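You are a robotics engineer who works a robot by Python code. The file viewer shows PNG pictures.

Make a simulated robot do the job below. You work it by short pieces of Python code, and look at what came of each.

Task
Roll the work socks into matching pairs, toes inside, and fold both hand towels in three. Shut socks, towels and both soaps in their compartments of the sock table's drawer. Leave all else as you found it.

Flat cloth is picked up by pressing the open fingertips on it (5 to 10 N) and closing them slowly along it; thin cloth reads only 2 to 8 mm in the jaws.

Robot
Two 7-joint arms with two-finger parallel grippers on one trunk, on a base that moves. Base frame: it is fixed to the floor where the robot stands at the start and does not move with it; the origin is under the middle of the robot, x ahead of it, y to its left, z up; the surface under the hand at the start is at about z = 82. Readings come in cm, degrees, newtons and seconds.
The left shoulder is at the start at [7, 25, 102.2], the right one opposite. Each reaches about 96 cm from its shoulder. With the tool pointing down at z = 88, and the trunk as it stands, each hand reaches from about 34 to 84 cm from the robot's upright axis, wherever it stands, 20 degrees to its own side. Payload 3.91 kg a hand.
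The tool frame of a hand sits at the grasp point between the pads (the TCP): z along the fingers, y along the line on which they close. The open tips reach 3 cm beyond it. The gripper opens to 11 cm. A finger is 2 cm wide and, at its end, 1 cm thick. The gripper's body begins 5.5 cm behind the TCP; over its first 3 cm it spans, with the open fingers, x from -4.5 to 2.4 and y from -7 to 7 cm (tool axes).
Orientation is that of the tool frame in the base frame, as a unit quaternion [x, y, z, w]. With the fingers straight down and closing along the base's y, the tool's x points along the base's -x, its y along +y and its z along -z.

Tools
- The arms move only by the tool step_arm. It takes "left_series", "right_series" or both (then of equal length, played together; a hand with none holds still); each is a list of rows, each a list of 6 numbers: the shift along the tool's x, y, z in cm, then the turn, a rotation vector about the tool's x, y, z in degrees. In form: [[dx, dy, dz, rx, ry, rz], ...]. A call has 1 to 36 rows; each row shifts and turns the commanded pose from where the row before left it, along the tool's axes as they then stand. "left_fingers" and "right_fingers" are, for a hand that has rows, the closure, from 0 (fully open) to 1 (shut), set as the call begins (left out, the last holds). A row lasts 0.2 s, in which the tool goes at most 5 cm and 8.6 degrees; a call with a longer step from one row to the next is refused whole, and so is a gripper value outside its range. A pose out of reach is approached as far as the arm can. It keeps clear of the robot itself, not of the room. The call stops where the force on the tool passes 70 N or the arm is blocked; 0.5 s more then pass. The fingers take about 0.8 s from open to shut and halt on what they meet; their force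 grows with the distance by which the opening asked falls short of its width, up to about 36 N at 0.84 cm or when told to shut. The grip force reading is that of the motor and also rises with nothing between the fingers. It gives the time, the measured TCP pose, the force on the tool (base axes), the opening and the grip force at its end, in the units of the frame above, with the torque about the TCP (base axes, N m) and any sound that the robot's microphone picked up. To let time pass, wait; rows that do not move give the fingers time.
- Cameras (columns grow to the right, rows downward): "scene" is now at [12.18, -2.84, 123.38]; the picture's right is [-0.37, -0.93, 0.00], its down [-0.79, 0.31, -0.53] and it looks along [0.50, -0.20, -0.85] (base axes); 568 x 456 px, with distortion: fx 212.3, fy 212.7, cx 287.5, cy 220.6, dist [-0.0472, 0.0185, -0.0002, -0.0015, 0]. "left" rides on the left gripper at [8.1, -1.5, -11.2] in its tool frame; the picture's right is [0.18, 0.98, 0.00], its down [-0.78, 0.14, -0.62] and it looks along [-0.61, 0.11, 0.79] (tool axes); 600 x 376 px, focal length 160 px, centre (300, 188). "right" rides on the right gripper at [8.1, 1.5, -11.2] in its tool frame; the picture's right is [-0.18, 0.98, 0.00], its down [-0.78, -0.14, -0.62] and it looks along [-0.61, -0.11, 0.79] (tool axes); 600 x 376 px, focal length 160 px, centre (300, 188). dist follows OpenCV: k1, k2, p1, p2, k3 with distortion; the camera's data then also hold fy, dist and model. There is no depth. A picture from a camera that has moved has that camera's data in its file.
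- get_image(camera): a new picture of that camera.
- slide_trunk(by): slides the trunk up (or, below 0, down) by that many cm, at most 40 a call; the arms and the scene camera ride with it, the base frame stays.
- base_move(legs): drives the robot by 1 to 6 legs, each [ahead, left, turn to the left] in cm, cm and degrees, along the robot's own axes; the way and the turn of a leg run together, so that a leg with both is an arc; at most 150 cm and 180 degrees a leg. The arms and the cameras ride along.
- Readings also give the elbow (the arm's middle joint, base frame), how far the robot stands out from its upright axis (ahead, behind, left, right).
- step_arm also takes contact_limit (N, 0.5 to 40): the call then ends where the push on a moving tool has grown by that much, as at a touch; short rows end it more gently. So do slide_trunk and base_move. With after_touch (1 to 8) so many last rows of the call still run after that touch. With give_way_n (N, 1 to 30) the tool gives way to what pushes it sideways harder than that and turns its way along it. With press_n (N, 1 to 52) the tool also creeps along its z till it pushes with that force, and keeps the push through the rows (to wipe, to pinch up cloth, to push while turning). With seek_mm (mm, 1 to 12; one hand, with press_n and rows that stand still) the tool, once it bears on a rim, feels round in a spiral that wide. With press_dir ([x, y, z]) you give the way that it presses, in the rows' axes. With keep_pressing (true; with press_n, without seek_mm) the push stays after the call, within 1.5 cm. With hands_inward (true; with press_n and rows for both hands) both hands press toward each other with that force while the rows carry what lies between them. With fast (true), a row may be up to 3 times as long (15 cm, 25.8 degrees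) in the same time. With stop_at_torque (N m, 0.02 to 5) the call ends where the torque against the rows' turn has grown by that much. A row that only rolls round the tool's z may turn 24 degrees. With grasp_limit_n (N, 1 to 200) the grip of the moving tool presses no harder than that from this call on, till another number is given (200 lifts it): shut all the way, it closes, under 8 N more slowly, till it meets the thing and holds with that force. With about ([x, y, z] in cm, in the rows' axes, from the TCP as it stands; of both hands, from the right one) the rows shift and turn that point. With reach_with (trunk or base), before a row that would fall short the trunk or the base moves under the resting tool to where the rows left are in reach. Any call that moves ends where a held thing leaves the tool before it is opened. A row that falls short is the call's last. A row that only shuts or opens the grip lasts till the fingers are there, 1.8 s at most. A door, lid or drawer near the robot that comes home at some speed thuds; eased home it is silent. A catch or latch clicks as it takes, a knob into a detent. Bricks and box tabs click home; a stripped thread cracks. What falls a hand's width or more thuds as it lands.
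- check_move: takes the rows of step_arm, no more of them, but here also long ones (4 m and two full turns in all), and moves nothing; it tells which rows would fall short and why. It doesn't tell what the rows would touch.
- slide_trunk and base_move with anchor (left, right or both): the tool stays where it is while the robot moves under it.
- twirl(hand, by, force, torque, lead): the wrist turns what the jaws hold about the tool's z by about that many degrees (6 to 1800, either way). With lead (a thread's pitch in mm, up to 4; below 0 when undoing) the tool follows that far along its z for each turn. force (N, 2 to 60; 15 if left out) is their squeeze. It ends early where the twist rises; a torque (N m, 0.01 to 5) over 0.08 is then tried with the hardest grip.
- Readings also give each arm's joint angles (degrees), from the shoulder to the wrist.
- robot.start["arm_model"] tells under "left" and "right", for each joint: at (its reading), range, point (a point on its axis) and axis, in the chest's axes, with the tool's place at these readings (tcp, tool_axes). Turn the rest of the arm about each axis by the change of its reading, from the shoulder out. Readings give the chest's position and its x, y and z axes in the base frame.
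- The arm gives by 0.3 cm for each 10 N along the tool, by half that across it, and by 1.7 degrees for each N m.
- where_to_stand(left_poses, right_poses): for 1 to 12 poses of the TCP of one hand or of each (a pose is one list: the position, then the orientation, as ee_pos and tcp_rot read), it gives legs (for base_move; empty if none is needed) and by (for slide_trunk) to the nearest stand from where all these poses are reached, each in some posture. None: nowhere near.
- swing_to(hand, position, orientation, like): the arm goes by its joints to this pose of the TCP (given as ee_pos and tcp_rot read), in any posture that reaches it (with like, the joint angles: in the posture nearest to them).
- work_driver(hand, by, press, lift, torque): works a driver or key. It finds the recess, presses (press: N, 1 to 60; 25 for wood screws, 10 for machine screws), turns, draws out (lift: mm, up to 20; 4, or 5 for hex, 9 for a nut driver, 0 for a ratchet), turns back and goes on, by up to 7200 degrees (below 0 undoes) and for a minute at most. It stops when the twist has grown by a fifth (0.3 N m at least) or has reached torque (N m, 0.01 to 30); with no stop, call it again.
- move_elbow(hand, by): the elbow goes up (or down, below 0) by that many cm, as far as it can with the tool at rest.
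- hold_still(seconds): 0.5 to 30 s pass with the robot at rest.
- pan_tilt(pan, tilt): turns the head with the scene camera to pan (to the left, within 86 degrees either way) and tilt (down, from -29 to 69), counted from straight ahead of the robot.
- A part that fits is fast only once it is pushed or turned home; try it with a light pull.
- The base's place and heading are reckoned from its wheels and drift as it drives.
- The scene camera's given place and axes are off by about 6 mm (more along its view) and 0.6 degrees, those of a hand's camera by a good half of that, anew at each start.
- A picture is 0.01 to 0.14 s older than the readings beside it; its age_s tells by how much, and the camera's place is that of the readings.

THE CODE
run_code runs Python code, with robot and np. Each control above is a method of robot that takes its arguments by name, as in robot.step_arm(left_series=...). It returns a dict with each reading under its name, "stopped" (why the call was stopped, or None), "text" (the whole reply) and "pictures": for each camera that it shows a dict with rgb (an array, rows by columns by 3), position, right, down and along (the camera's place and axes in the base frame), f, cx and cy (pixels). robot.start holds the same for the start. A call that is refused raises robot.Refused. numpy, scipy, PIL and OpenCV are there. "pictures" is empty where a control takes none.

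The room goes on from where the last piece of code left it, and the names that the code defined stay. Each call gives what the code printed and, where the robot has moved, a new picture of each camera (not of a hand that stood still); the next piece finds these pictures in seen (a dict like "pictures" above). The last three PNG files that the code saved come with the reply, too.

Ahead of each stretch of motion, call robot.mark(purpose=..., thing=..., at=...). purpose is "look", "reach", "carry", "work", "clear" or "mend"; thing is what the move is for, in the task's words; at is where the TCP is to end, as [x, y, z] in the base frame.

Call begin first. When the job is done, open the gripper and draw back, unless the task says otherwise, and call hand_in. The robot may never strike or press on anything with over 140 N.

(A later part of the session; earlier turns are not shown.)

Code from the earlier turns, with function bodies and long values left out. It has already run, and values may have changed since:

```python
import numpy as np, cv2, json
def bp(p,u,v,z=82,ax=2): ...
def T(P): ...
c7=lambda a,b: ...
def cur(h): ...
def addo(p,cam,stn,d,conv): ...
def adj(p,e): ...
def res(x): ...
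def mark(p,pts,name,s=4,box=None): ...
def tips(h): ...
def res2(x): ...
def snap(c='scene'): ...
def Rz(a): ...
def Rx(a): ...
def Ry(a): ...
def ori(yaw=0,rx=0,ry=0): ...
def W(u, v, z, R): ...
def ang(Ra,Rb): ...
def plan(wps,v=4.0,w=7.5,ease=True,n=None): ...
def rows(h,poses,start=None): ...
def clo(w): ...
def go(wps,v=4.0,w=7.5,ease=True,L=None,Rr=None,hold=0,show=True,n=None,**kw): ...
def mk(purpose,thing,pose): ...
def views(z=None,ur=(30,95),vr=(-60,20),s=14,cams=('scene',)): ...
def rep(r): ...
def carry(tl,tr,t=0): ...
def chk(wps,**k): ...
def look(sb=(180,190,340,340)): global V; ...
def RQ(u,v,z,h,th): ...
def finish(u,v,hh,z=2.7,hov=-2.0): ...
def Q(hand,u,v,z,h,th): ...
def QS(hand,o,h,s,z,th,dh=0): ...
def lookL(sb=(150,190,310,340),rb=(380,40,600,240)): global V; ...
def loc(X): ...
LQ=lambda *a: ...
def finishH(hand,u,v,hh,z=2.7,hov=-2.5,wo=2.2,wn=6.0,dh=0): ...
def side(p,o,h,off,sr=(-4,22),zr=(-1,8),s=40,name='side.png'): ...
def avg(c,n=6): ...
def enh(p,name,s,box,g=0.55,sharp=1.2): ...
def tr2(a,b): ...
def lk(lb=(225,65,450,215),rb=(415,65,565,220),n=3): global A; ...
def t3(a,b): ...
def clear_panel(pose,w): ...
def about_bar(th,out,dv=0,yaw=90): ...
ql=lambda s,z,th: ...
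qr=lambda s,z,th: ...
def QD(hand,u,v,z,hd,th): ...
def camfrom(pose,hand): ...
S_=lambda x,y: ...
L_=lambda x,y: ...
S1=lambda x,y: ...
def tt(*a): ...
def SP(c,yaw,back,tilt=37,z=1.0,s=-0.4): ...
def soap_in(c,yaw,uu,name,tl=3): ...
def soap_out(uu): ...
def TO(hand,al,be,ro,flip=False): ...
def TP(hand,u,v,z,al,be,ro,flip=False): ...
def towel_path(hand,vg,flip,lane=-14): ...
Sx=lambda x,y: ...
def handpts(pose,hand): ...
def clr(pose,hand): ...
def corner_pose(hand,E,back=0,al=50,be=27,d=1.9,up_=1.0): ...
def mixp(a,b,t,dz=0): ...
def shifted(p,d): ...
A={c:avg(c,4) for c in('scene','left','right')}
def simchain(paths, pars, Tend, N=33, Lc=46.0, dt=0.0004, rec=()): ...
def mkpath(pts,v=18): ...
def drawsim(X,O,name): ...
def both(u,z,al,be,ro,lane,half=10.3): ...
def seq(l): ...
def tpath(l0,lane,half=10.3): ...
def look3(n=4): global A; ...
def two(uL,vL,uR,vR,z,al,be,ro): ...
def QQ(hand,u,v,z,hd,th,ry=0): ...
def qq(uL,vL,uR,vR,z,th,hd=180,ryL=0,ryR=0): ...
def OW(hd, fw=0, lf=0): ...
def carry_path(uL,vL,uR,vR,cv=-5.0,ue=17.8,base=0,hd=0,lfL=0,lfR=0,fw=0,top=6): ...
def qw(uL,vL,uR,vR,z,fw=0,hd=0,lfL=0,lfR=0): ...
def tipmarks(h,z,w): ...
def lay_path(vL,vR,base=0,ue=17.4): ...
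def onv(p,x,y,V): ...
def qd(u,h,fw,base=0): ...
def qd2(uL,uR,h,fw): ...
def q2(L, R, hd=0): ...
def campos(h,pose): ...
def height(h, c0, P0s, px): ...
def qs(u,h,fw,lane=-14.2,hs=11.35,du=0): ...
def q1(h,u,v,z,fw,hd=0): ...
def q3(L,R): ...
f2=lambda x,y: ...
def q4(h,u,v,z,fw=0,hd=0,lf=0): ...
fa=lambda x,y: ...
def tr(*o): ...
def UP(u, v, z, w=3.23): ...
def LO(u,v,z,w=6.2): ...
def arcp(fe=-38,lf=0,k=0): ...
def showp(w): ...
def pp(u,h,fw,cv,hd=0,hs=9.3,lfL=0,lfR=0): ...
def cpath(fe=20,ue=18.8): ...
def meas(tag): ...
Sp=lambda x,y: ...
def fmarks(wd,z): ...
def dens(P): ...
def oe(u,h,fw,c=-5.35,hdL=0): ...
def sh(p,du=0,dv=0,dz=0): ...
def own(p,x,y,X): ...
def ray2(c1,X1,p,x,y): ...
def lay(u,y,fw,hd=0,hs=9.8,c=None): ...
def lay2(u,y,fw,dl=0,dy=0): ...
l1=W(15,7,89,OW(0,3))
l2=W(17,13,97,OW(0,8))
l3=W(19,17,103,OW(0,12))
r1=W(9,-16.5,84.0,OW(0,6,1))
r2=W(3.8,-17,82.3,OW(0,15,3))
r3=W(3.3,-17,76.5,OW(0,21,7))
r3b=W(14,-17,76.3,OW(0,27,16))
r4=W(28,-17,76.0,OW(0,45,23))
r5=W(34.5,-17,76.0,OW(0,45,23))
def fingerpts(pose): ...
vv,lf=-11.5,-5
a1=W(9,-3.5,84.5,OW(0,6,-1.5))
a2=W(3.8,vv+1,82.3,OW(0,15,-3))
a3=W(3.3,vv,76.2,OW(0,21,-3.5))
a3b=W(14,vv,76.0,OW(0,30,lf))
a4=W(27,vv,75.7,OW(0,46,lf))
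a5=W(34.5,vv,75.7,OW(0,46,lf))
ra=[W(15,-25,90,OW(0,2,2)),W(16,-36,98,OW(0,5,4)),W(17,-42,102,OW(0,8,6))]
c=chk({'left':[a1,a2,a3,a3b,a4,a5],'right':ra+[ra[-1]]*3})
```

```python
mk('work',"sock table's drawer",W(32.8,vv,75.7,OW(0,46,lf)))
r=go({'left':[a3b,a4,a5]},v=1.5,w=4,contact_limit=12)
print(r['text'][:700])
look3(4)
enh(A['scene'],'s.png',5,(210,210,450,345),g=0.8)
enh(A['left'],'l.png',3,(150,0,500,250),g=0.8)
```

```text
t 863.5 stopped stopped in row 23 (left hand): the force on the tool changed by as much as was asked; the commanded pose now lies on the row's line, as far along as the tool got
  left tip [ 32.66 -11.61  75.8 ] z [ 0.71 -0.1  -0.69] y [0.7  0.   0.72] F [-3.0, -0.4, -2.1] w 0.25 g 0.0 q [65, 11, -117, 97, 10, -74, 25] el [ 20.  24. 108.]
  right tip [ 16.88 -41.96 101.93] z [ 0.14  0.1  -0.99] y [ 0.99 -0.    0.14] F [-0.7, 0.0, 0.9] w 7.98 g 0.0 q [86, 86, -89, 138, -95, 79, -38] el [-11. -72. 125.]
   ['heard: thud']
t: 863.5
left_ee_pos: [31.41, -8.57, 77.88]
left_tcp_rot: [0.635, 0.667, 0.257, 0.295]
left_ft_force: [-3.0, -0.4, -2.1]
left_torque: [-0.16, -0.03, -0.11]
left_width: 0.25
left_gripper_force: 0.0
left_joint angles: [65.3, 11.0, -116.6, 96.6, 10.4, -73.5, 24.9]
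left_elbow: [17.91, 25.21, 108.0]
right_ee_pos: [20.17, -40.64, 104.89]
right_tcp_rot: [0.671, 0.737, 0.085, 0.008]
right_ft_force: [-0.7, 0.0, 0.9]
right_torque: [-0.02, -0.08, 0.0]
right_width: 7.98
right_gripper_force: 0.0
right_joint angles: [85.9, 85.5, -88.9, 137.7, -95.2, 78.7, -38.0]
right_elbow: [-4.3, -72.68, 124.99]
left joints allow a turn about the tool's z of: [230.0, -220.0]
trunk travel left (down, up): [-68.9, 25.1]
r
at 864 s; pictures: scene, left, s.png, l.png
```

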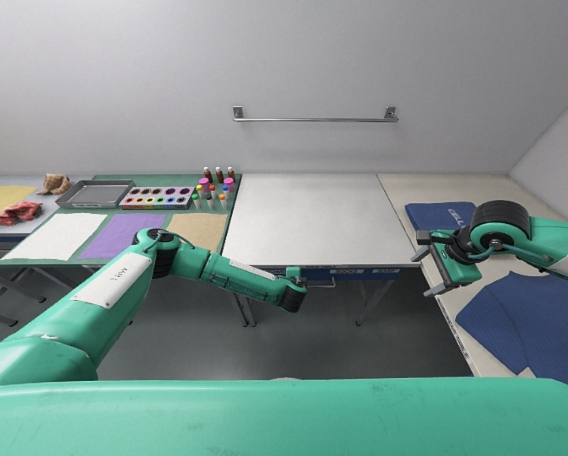

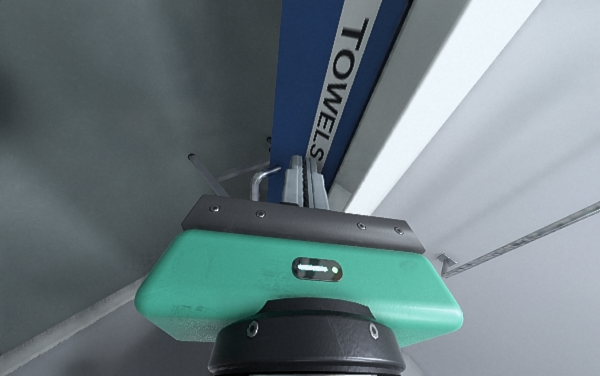

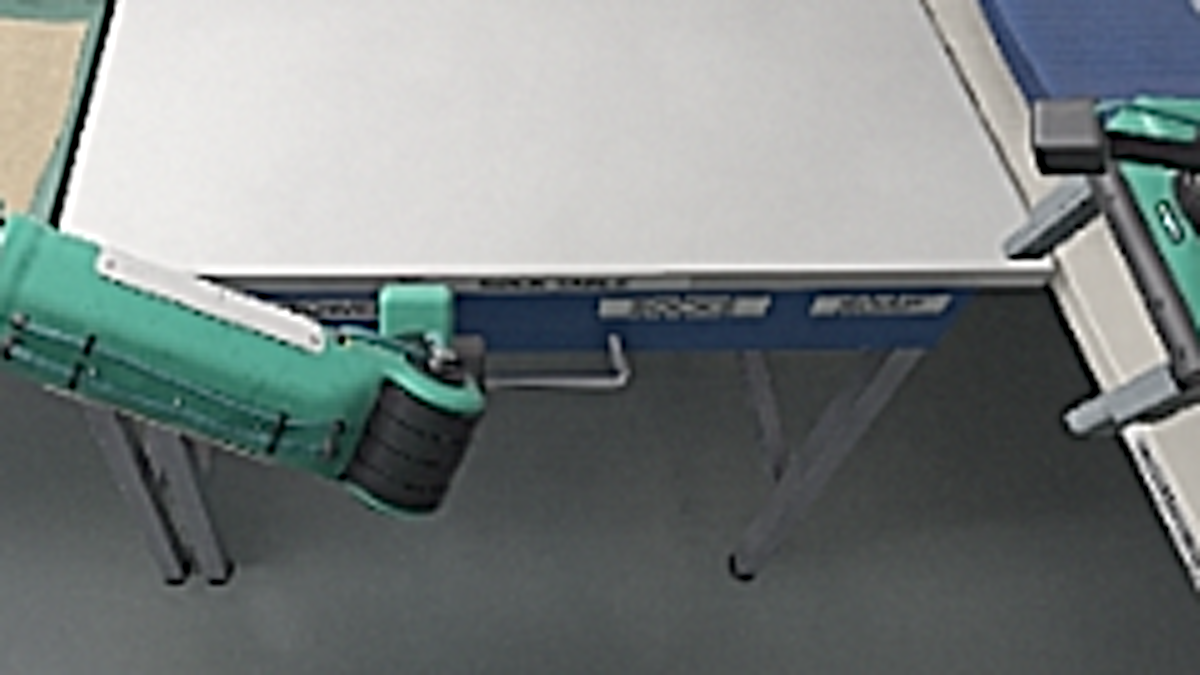

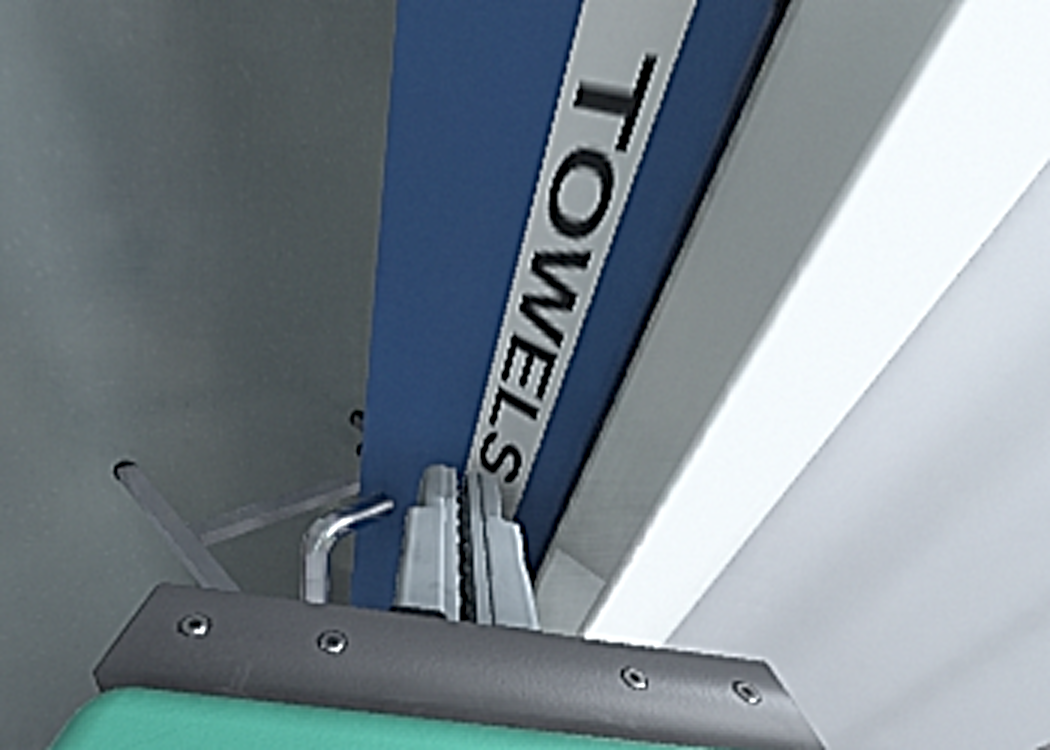

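```python
b1=W(27,-10.5,77.5,OW(0,44,-5)); b2=W(21,-3,87,OW(0,28,-3)); b3=W(17,12,100,OW(0,10,-2))
c=chk({'left':[b1,b2,b3]})
mk('clear',"sock table's drawer",b3)
go({'left':[b1]},v=2.5,show=False)
go({'left':[b2,b3]},v=4,L=8)
look3(6)
enh(A['scene'],'s.png',5,(200,220,450,385),g=0.6)
enh(A['left'],'l.png',2,(0,0,600,376),g=0.8)
enh(A['right'],'r.png',2,(0,0,600,376),g=0.8)
print(T(bp(A['scene'],210+550/5-.5,210+380/5-.5,72.1)).round(1))
```

```text
12 rows: every row is in reach
t 867.0 stopped None
  left tip [ 17.08  12.03 100.01] z [ 0.17 -0.03 -0.98] y [ 0.98 -0.    0.17] F [-0.3, 0.6, -0.1] w 8.04 g 0.1 q [92, 56, -99, 142, 74, -82, -2] el [  9.  50. 126.]
  right tip [ 16.91 -41.92 101.98] z [ 0.14  0.1  -0.99] y [ 0.99 -0.    0.14] F [-0.6, -0.2, 0.9] w 7.98 g 0.1 q [86, 86, -89, 138, -95, 79, -38] el [-11. -72. 125.]
[ 29.9 -21.2  72.1]
at 867 s; pictures: scene, left, s.png, l.png, r.png
```

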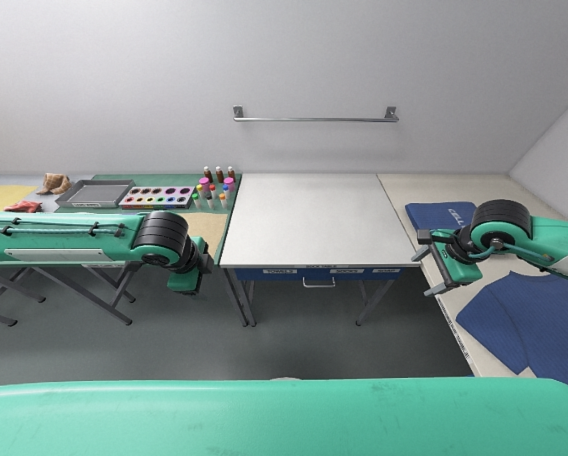

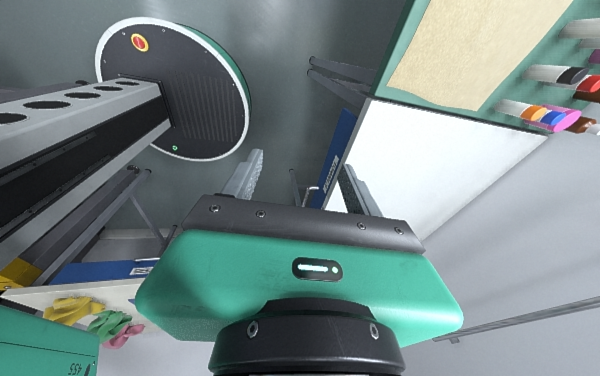

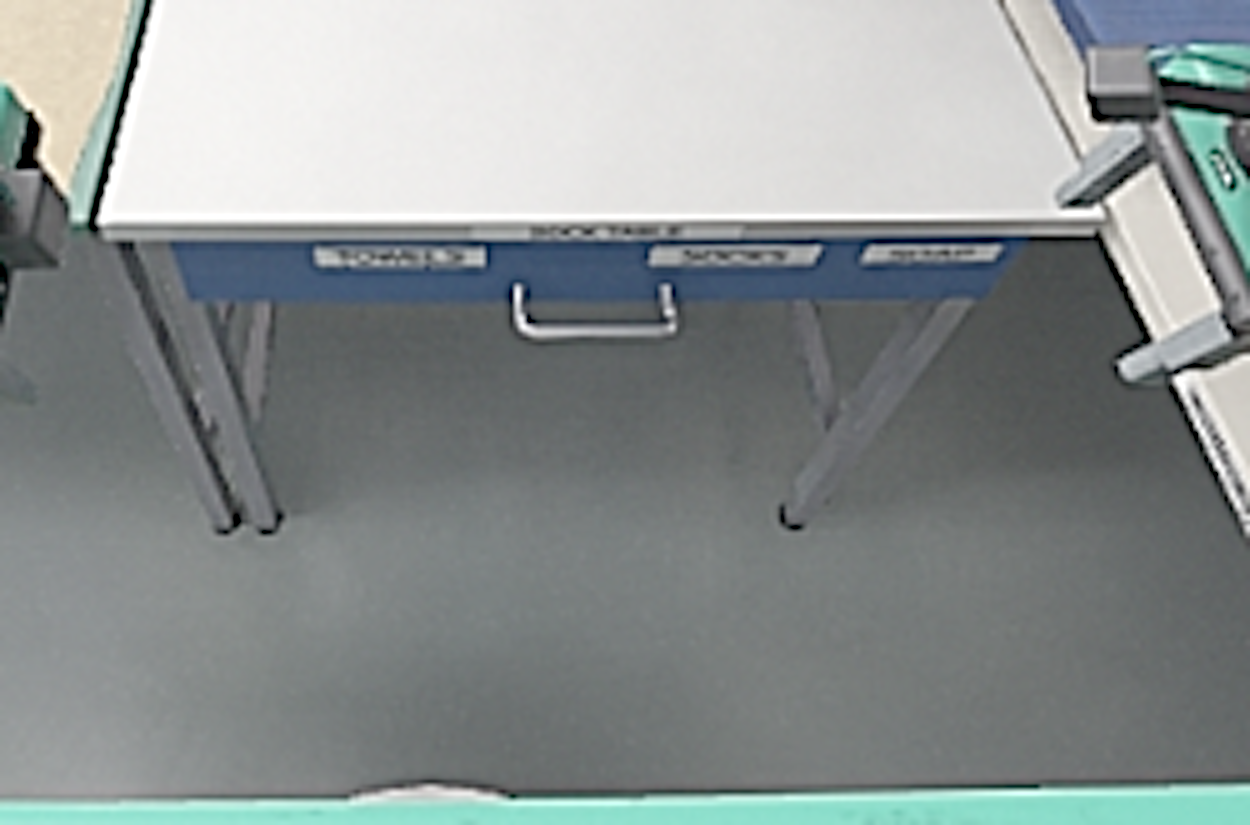

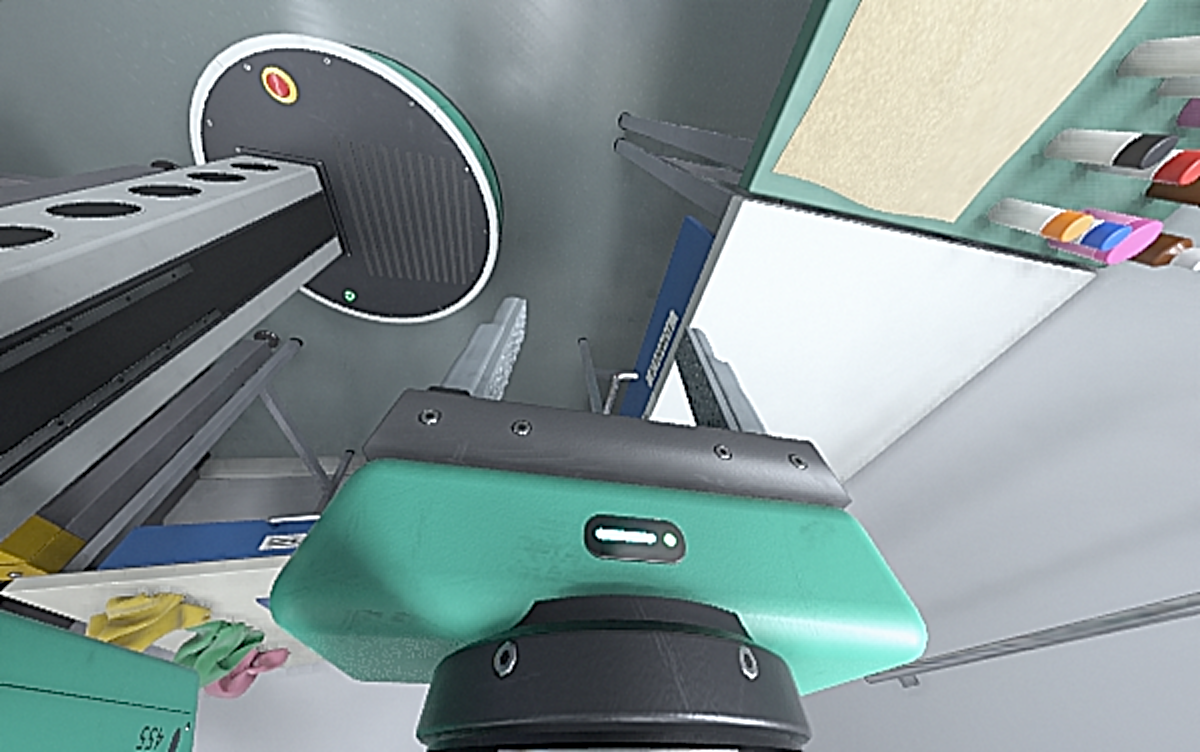

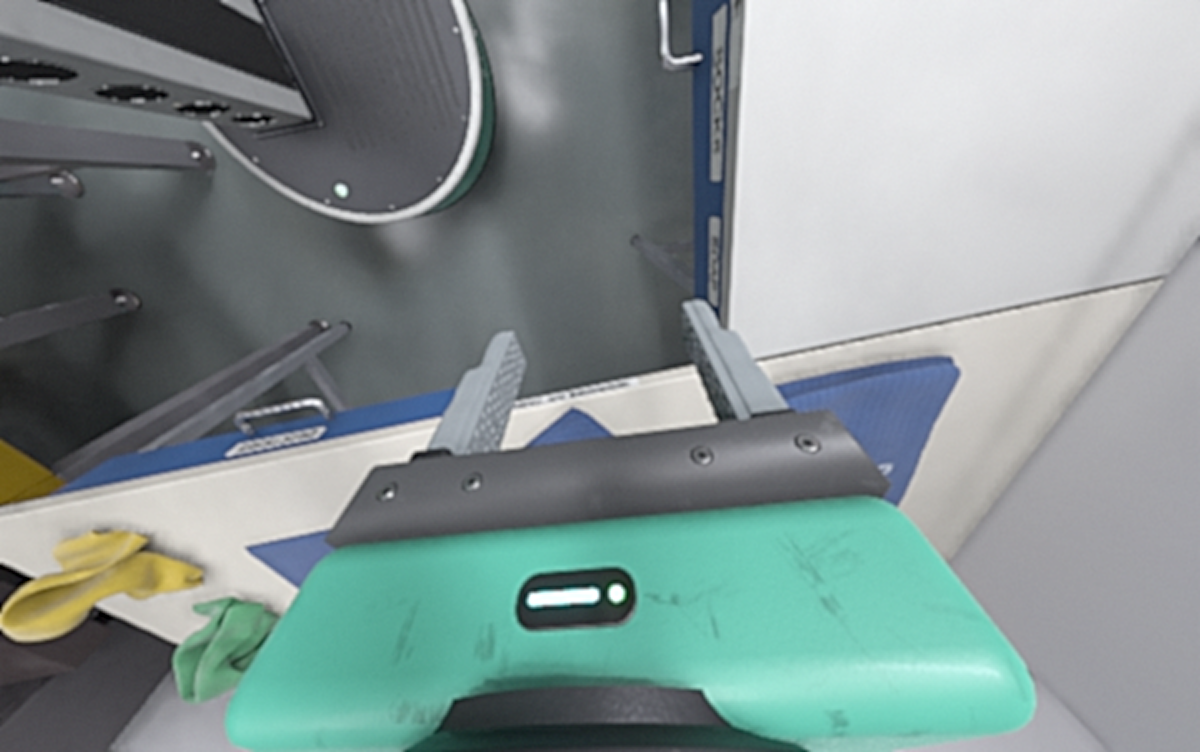

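```python
p0=robot.start['pictures']['scene']
enh(p0,'start.png',2,(0,0,568,456),g=0.9)
enh(A['scene'],'now.png',2,(0,0,568,456),g=0.9)
print(T(bp(A['scene'],200+595/5-.5,220+330/5-.5,72.1)).round(1))
```

```text
[ 30.  -20.8  72.1]
at 867 s; pictures: start.png, now.png
```

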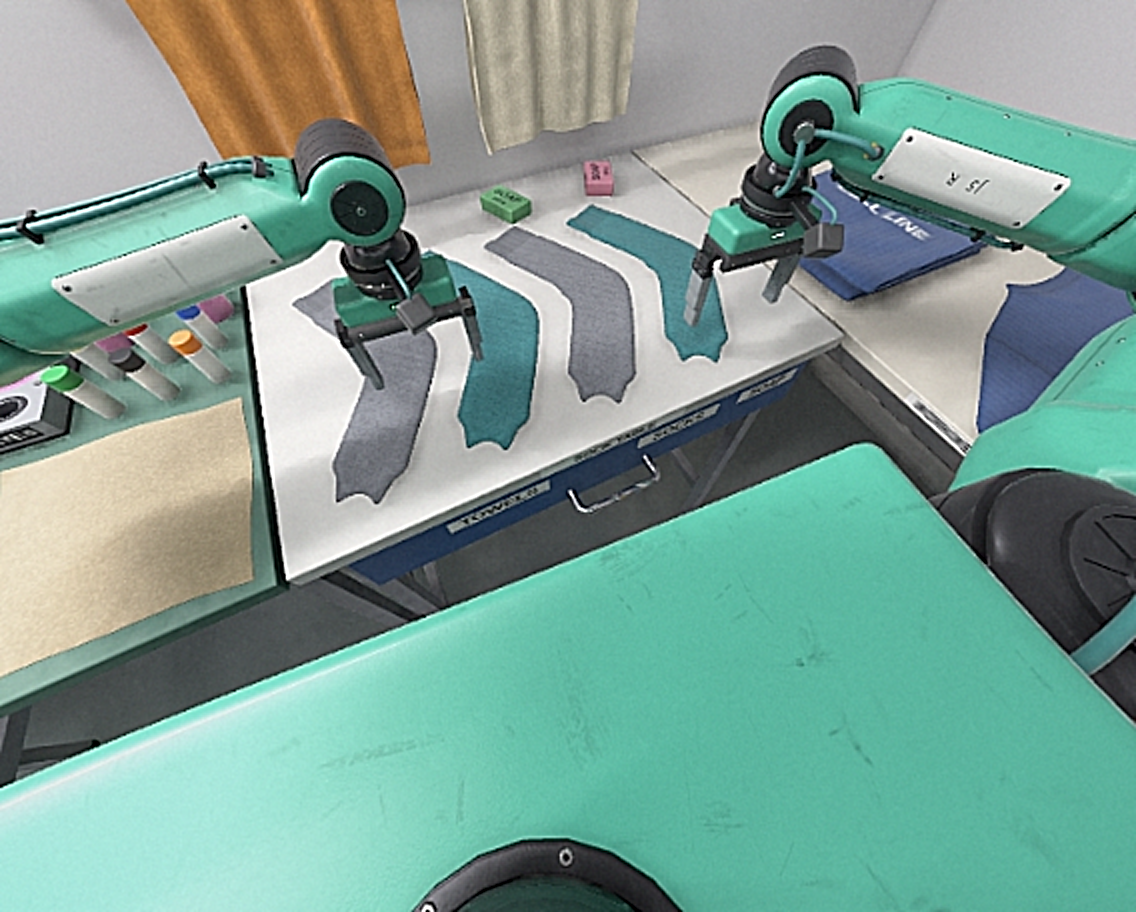

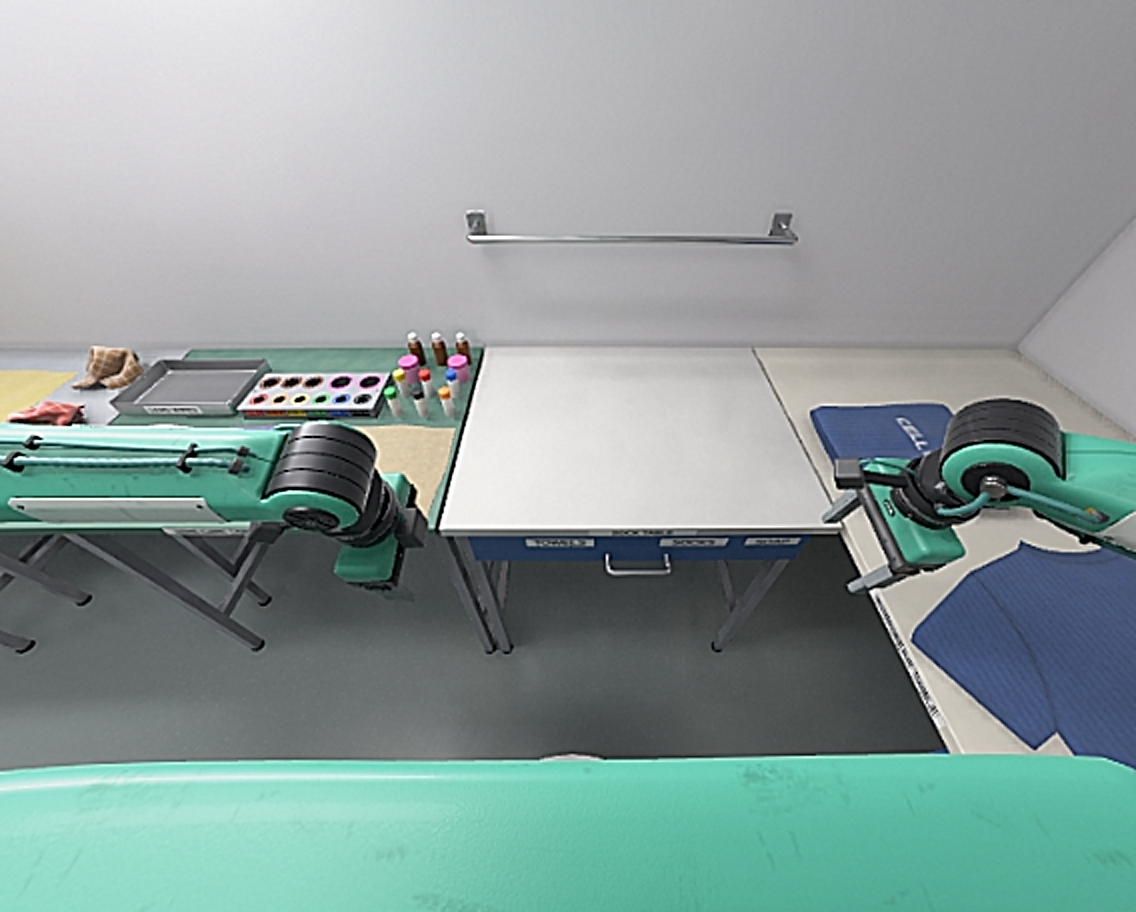

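Request:
hand_in()

```text
Handed in.
```

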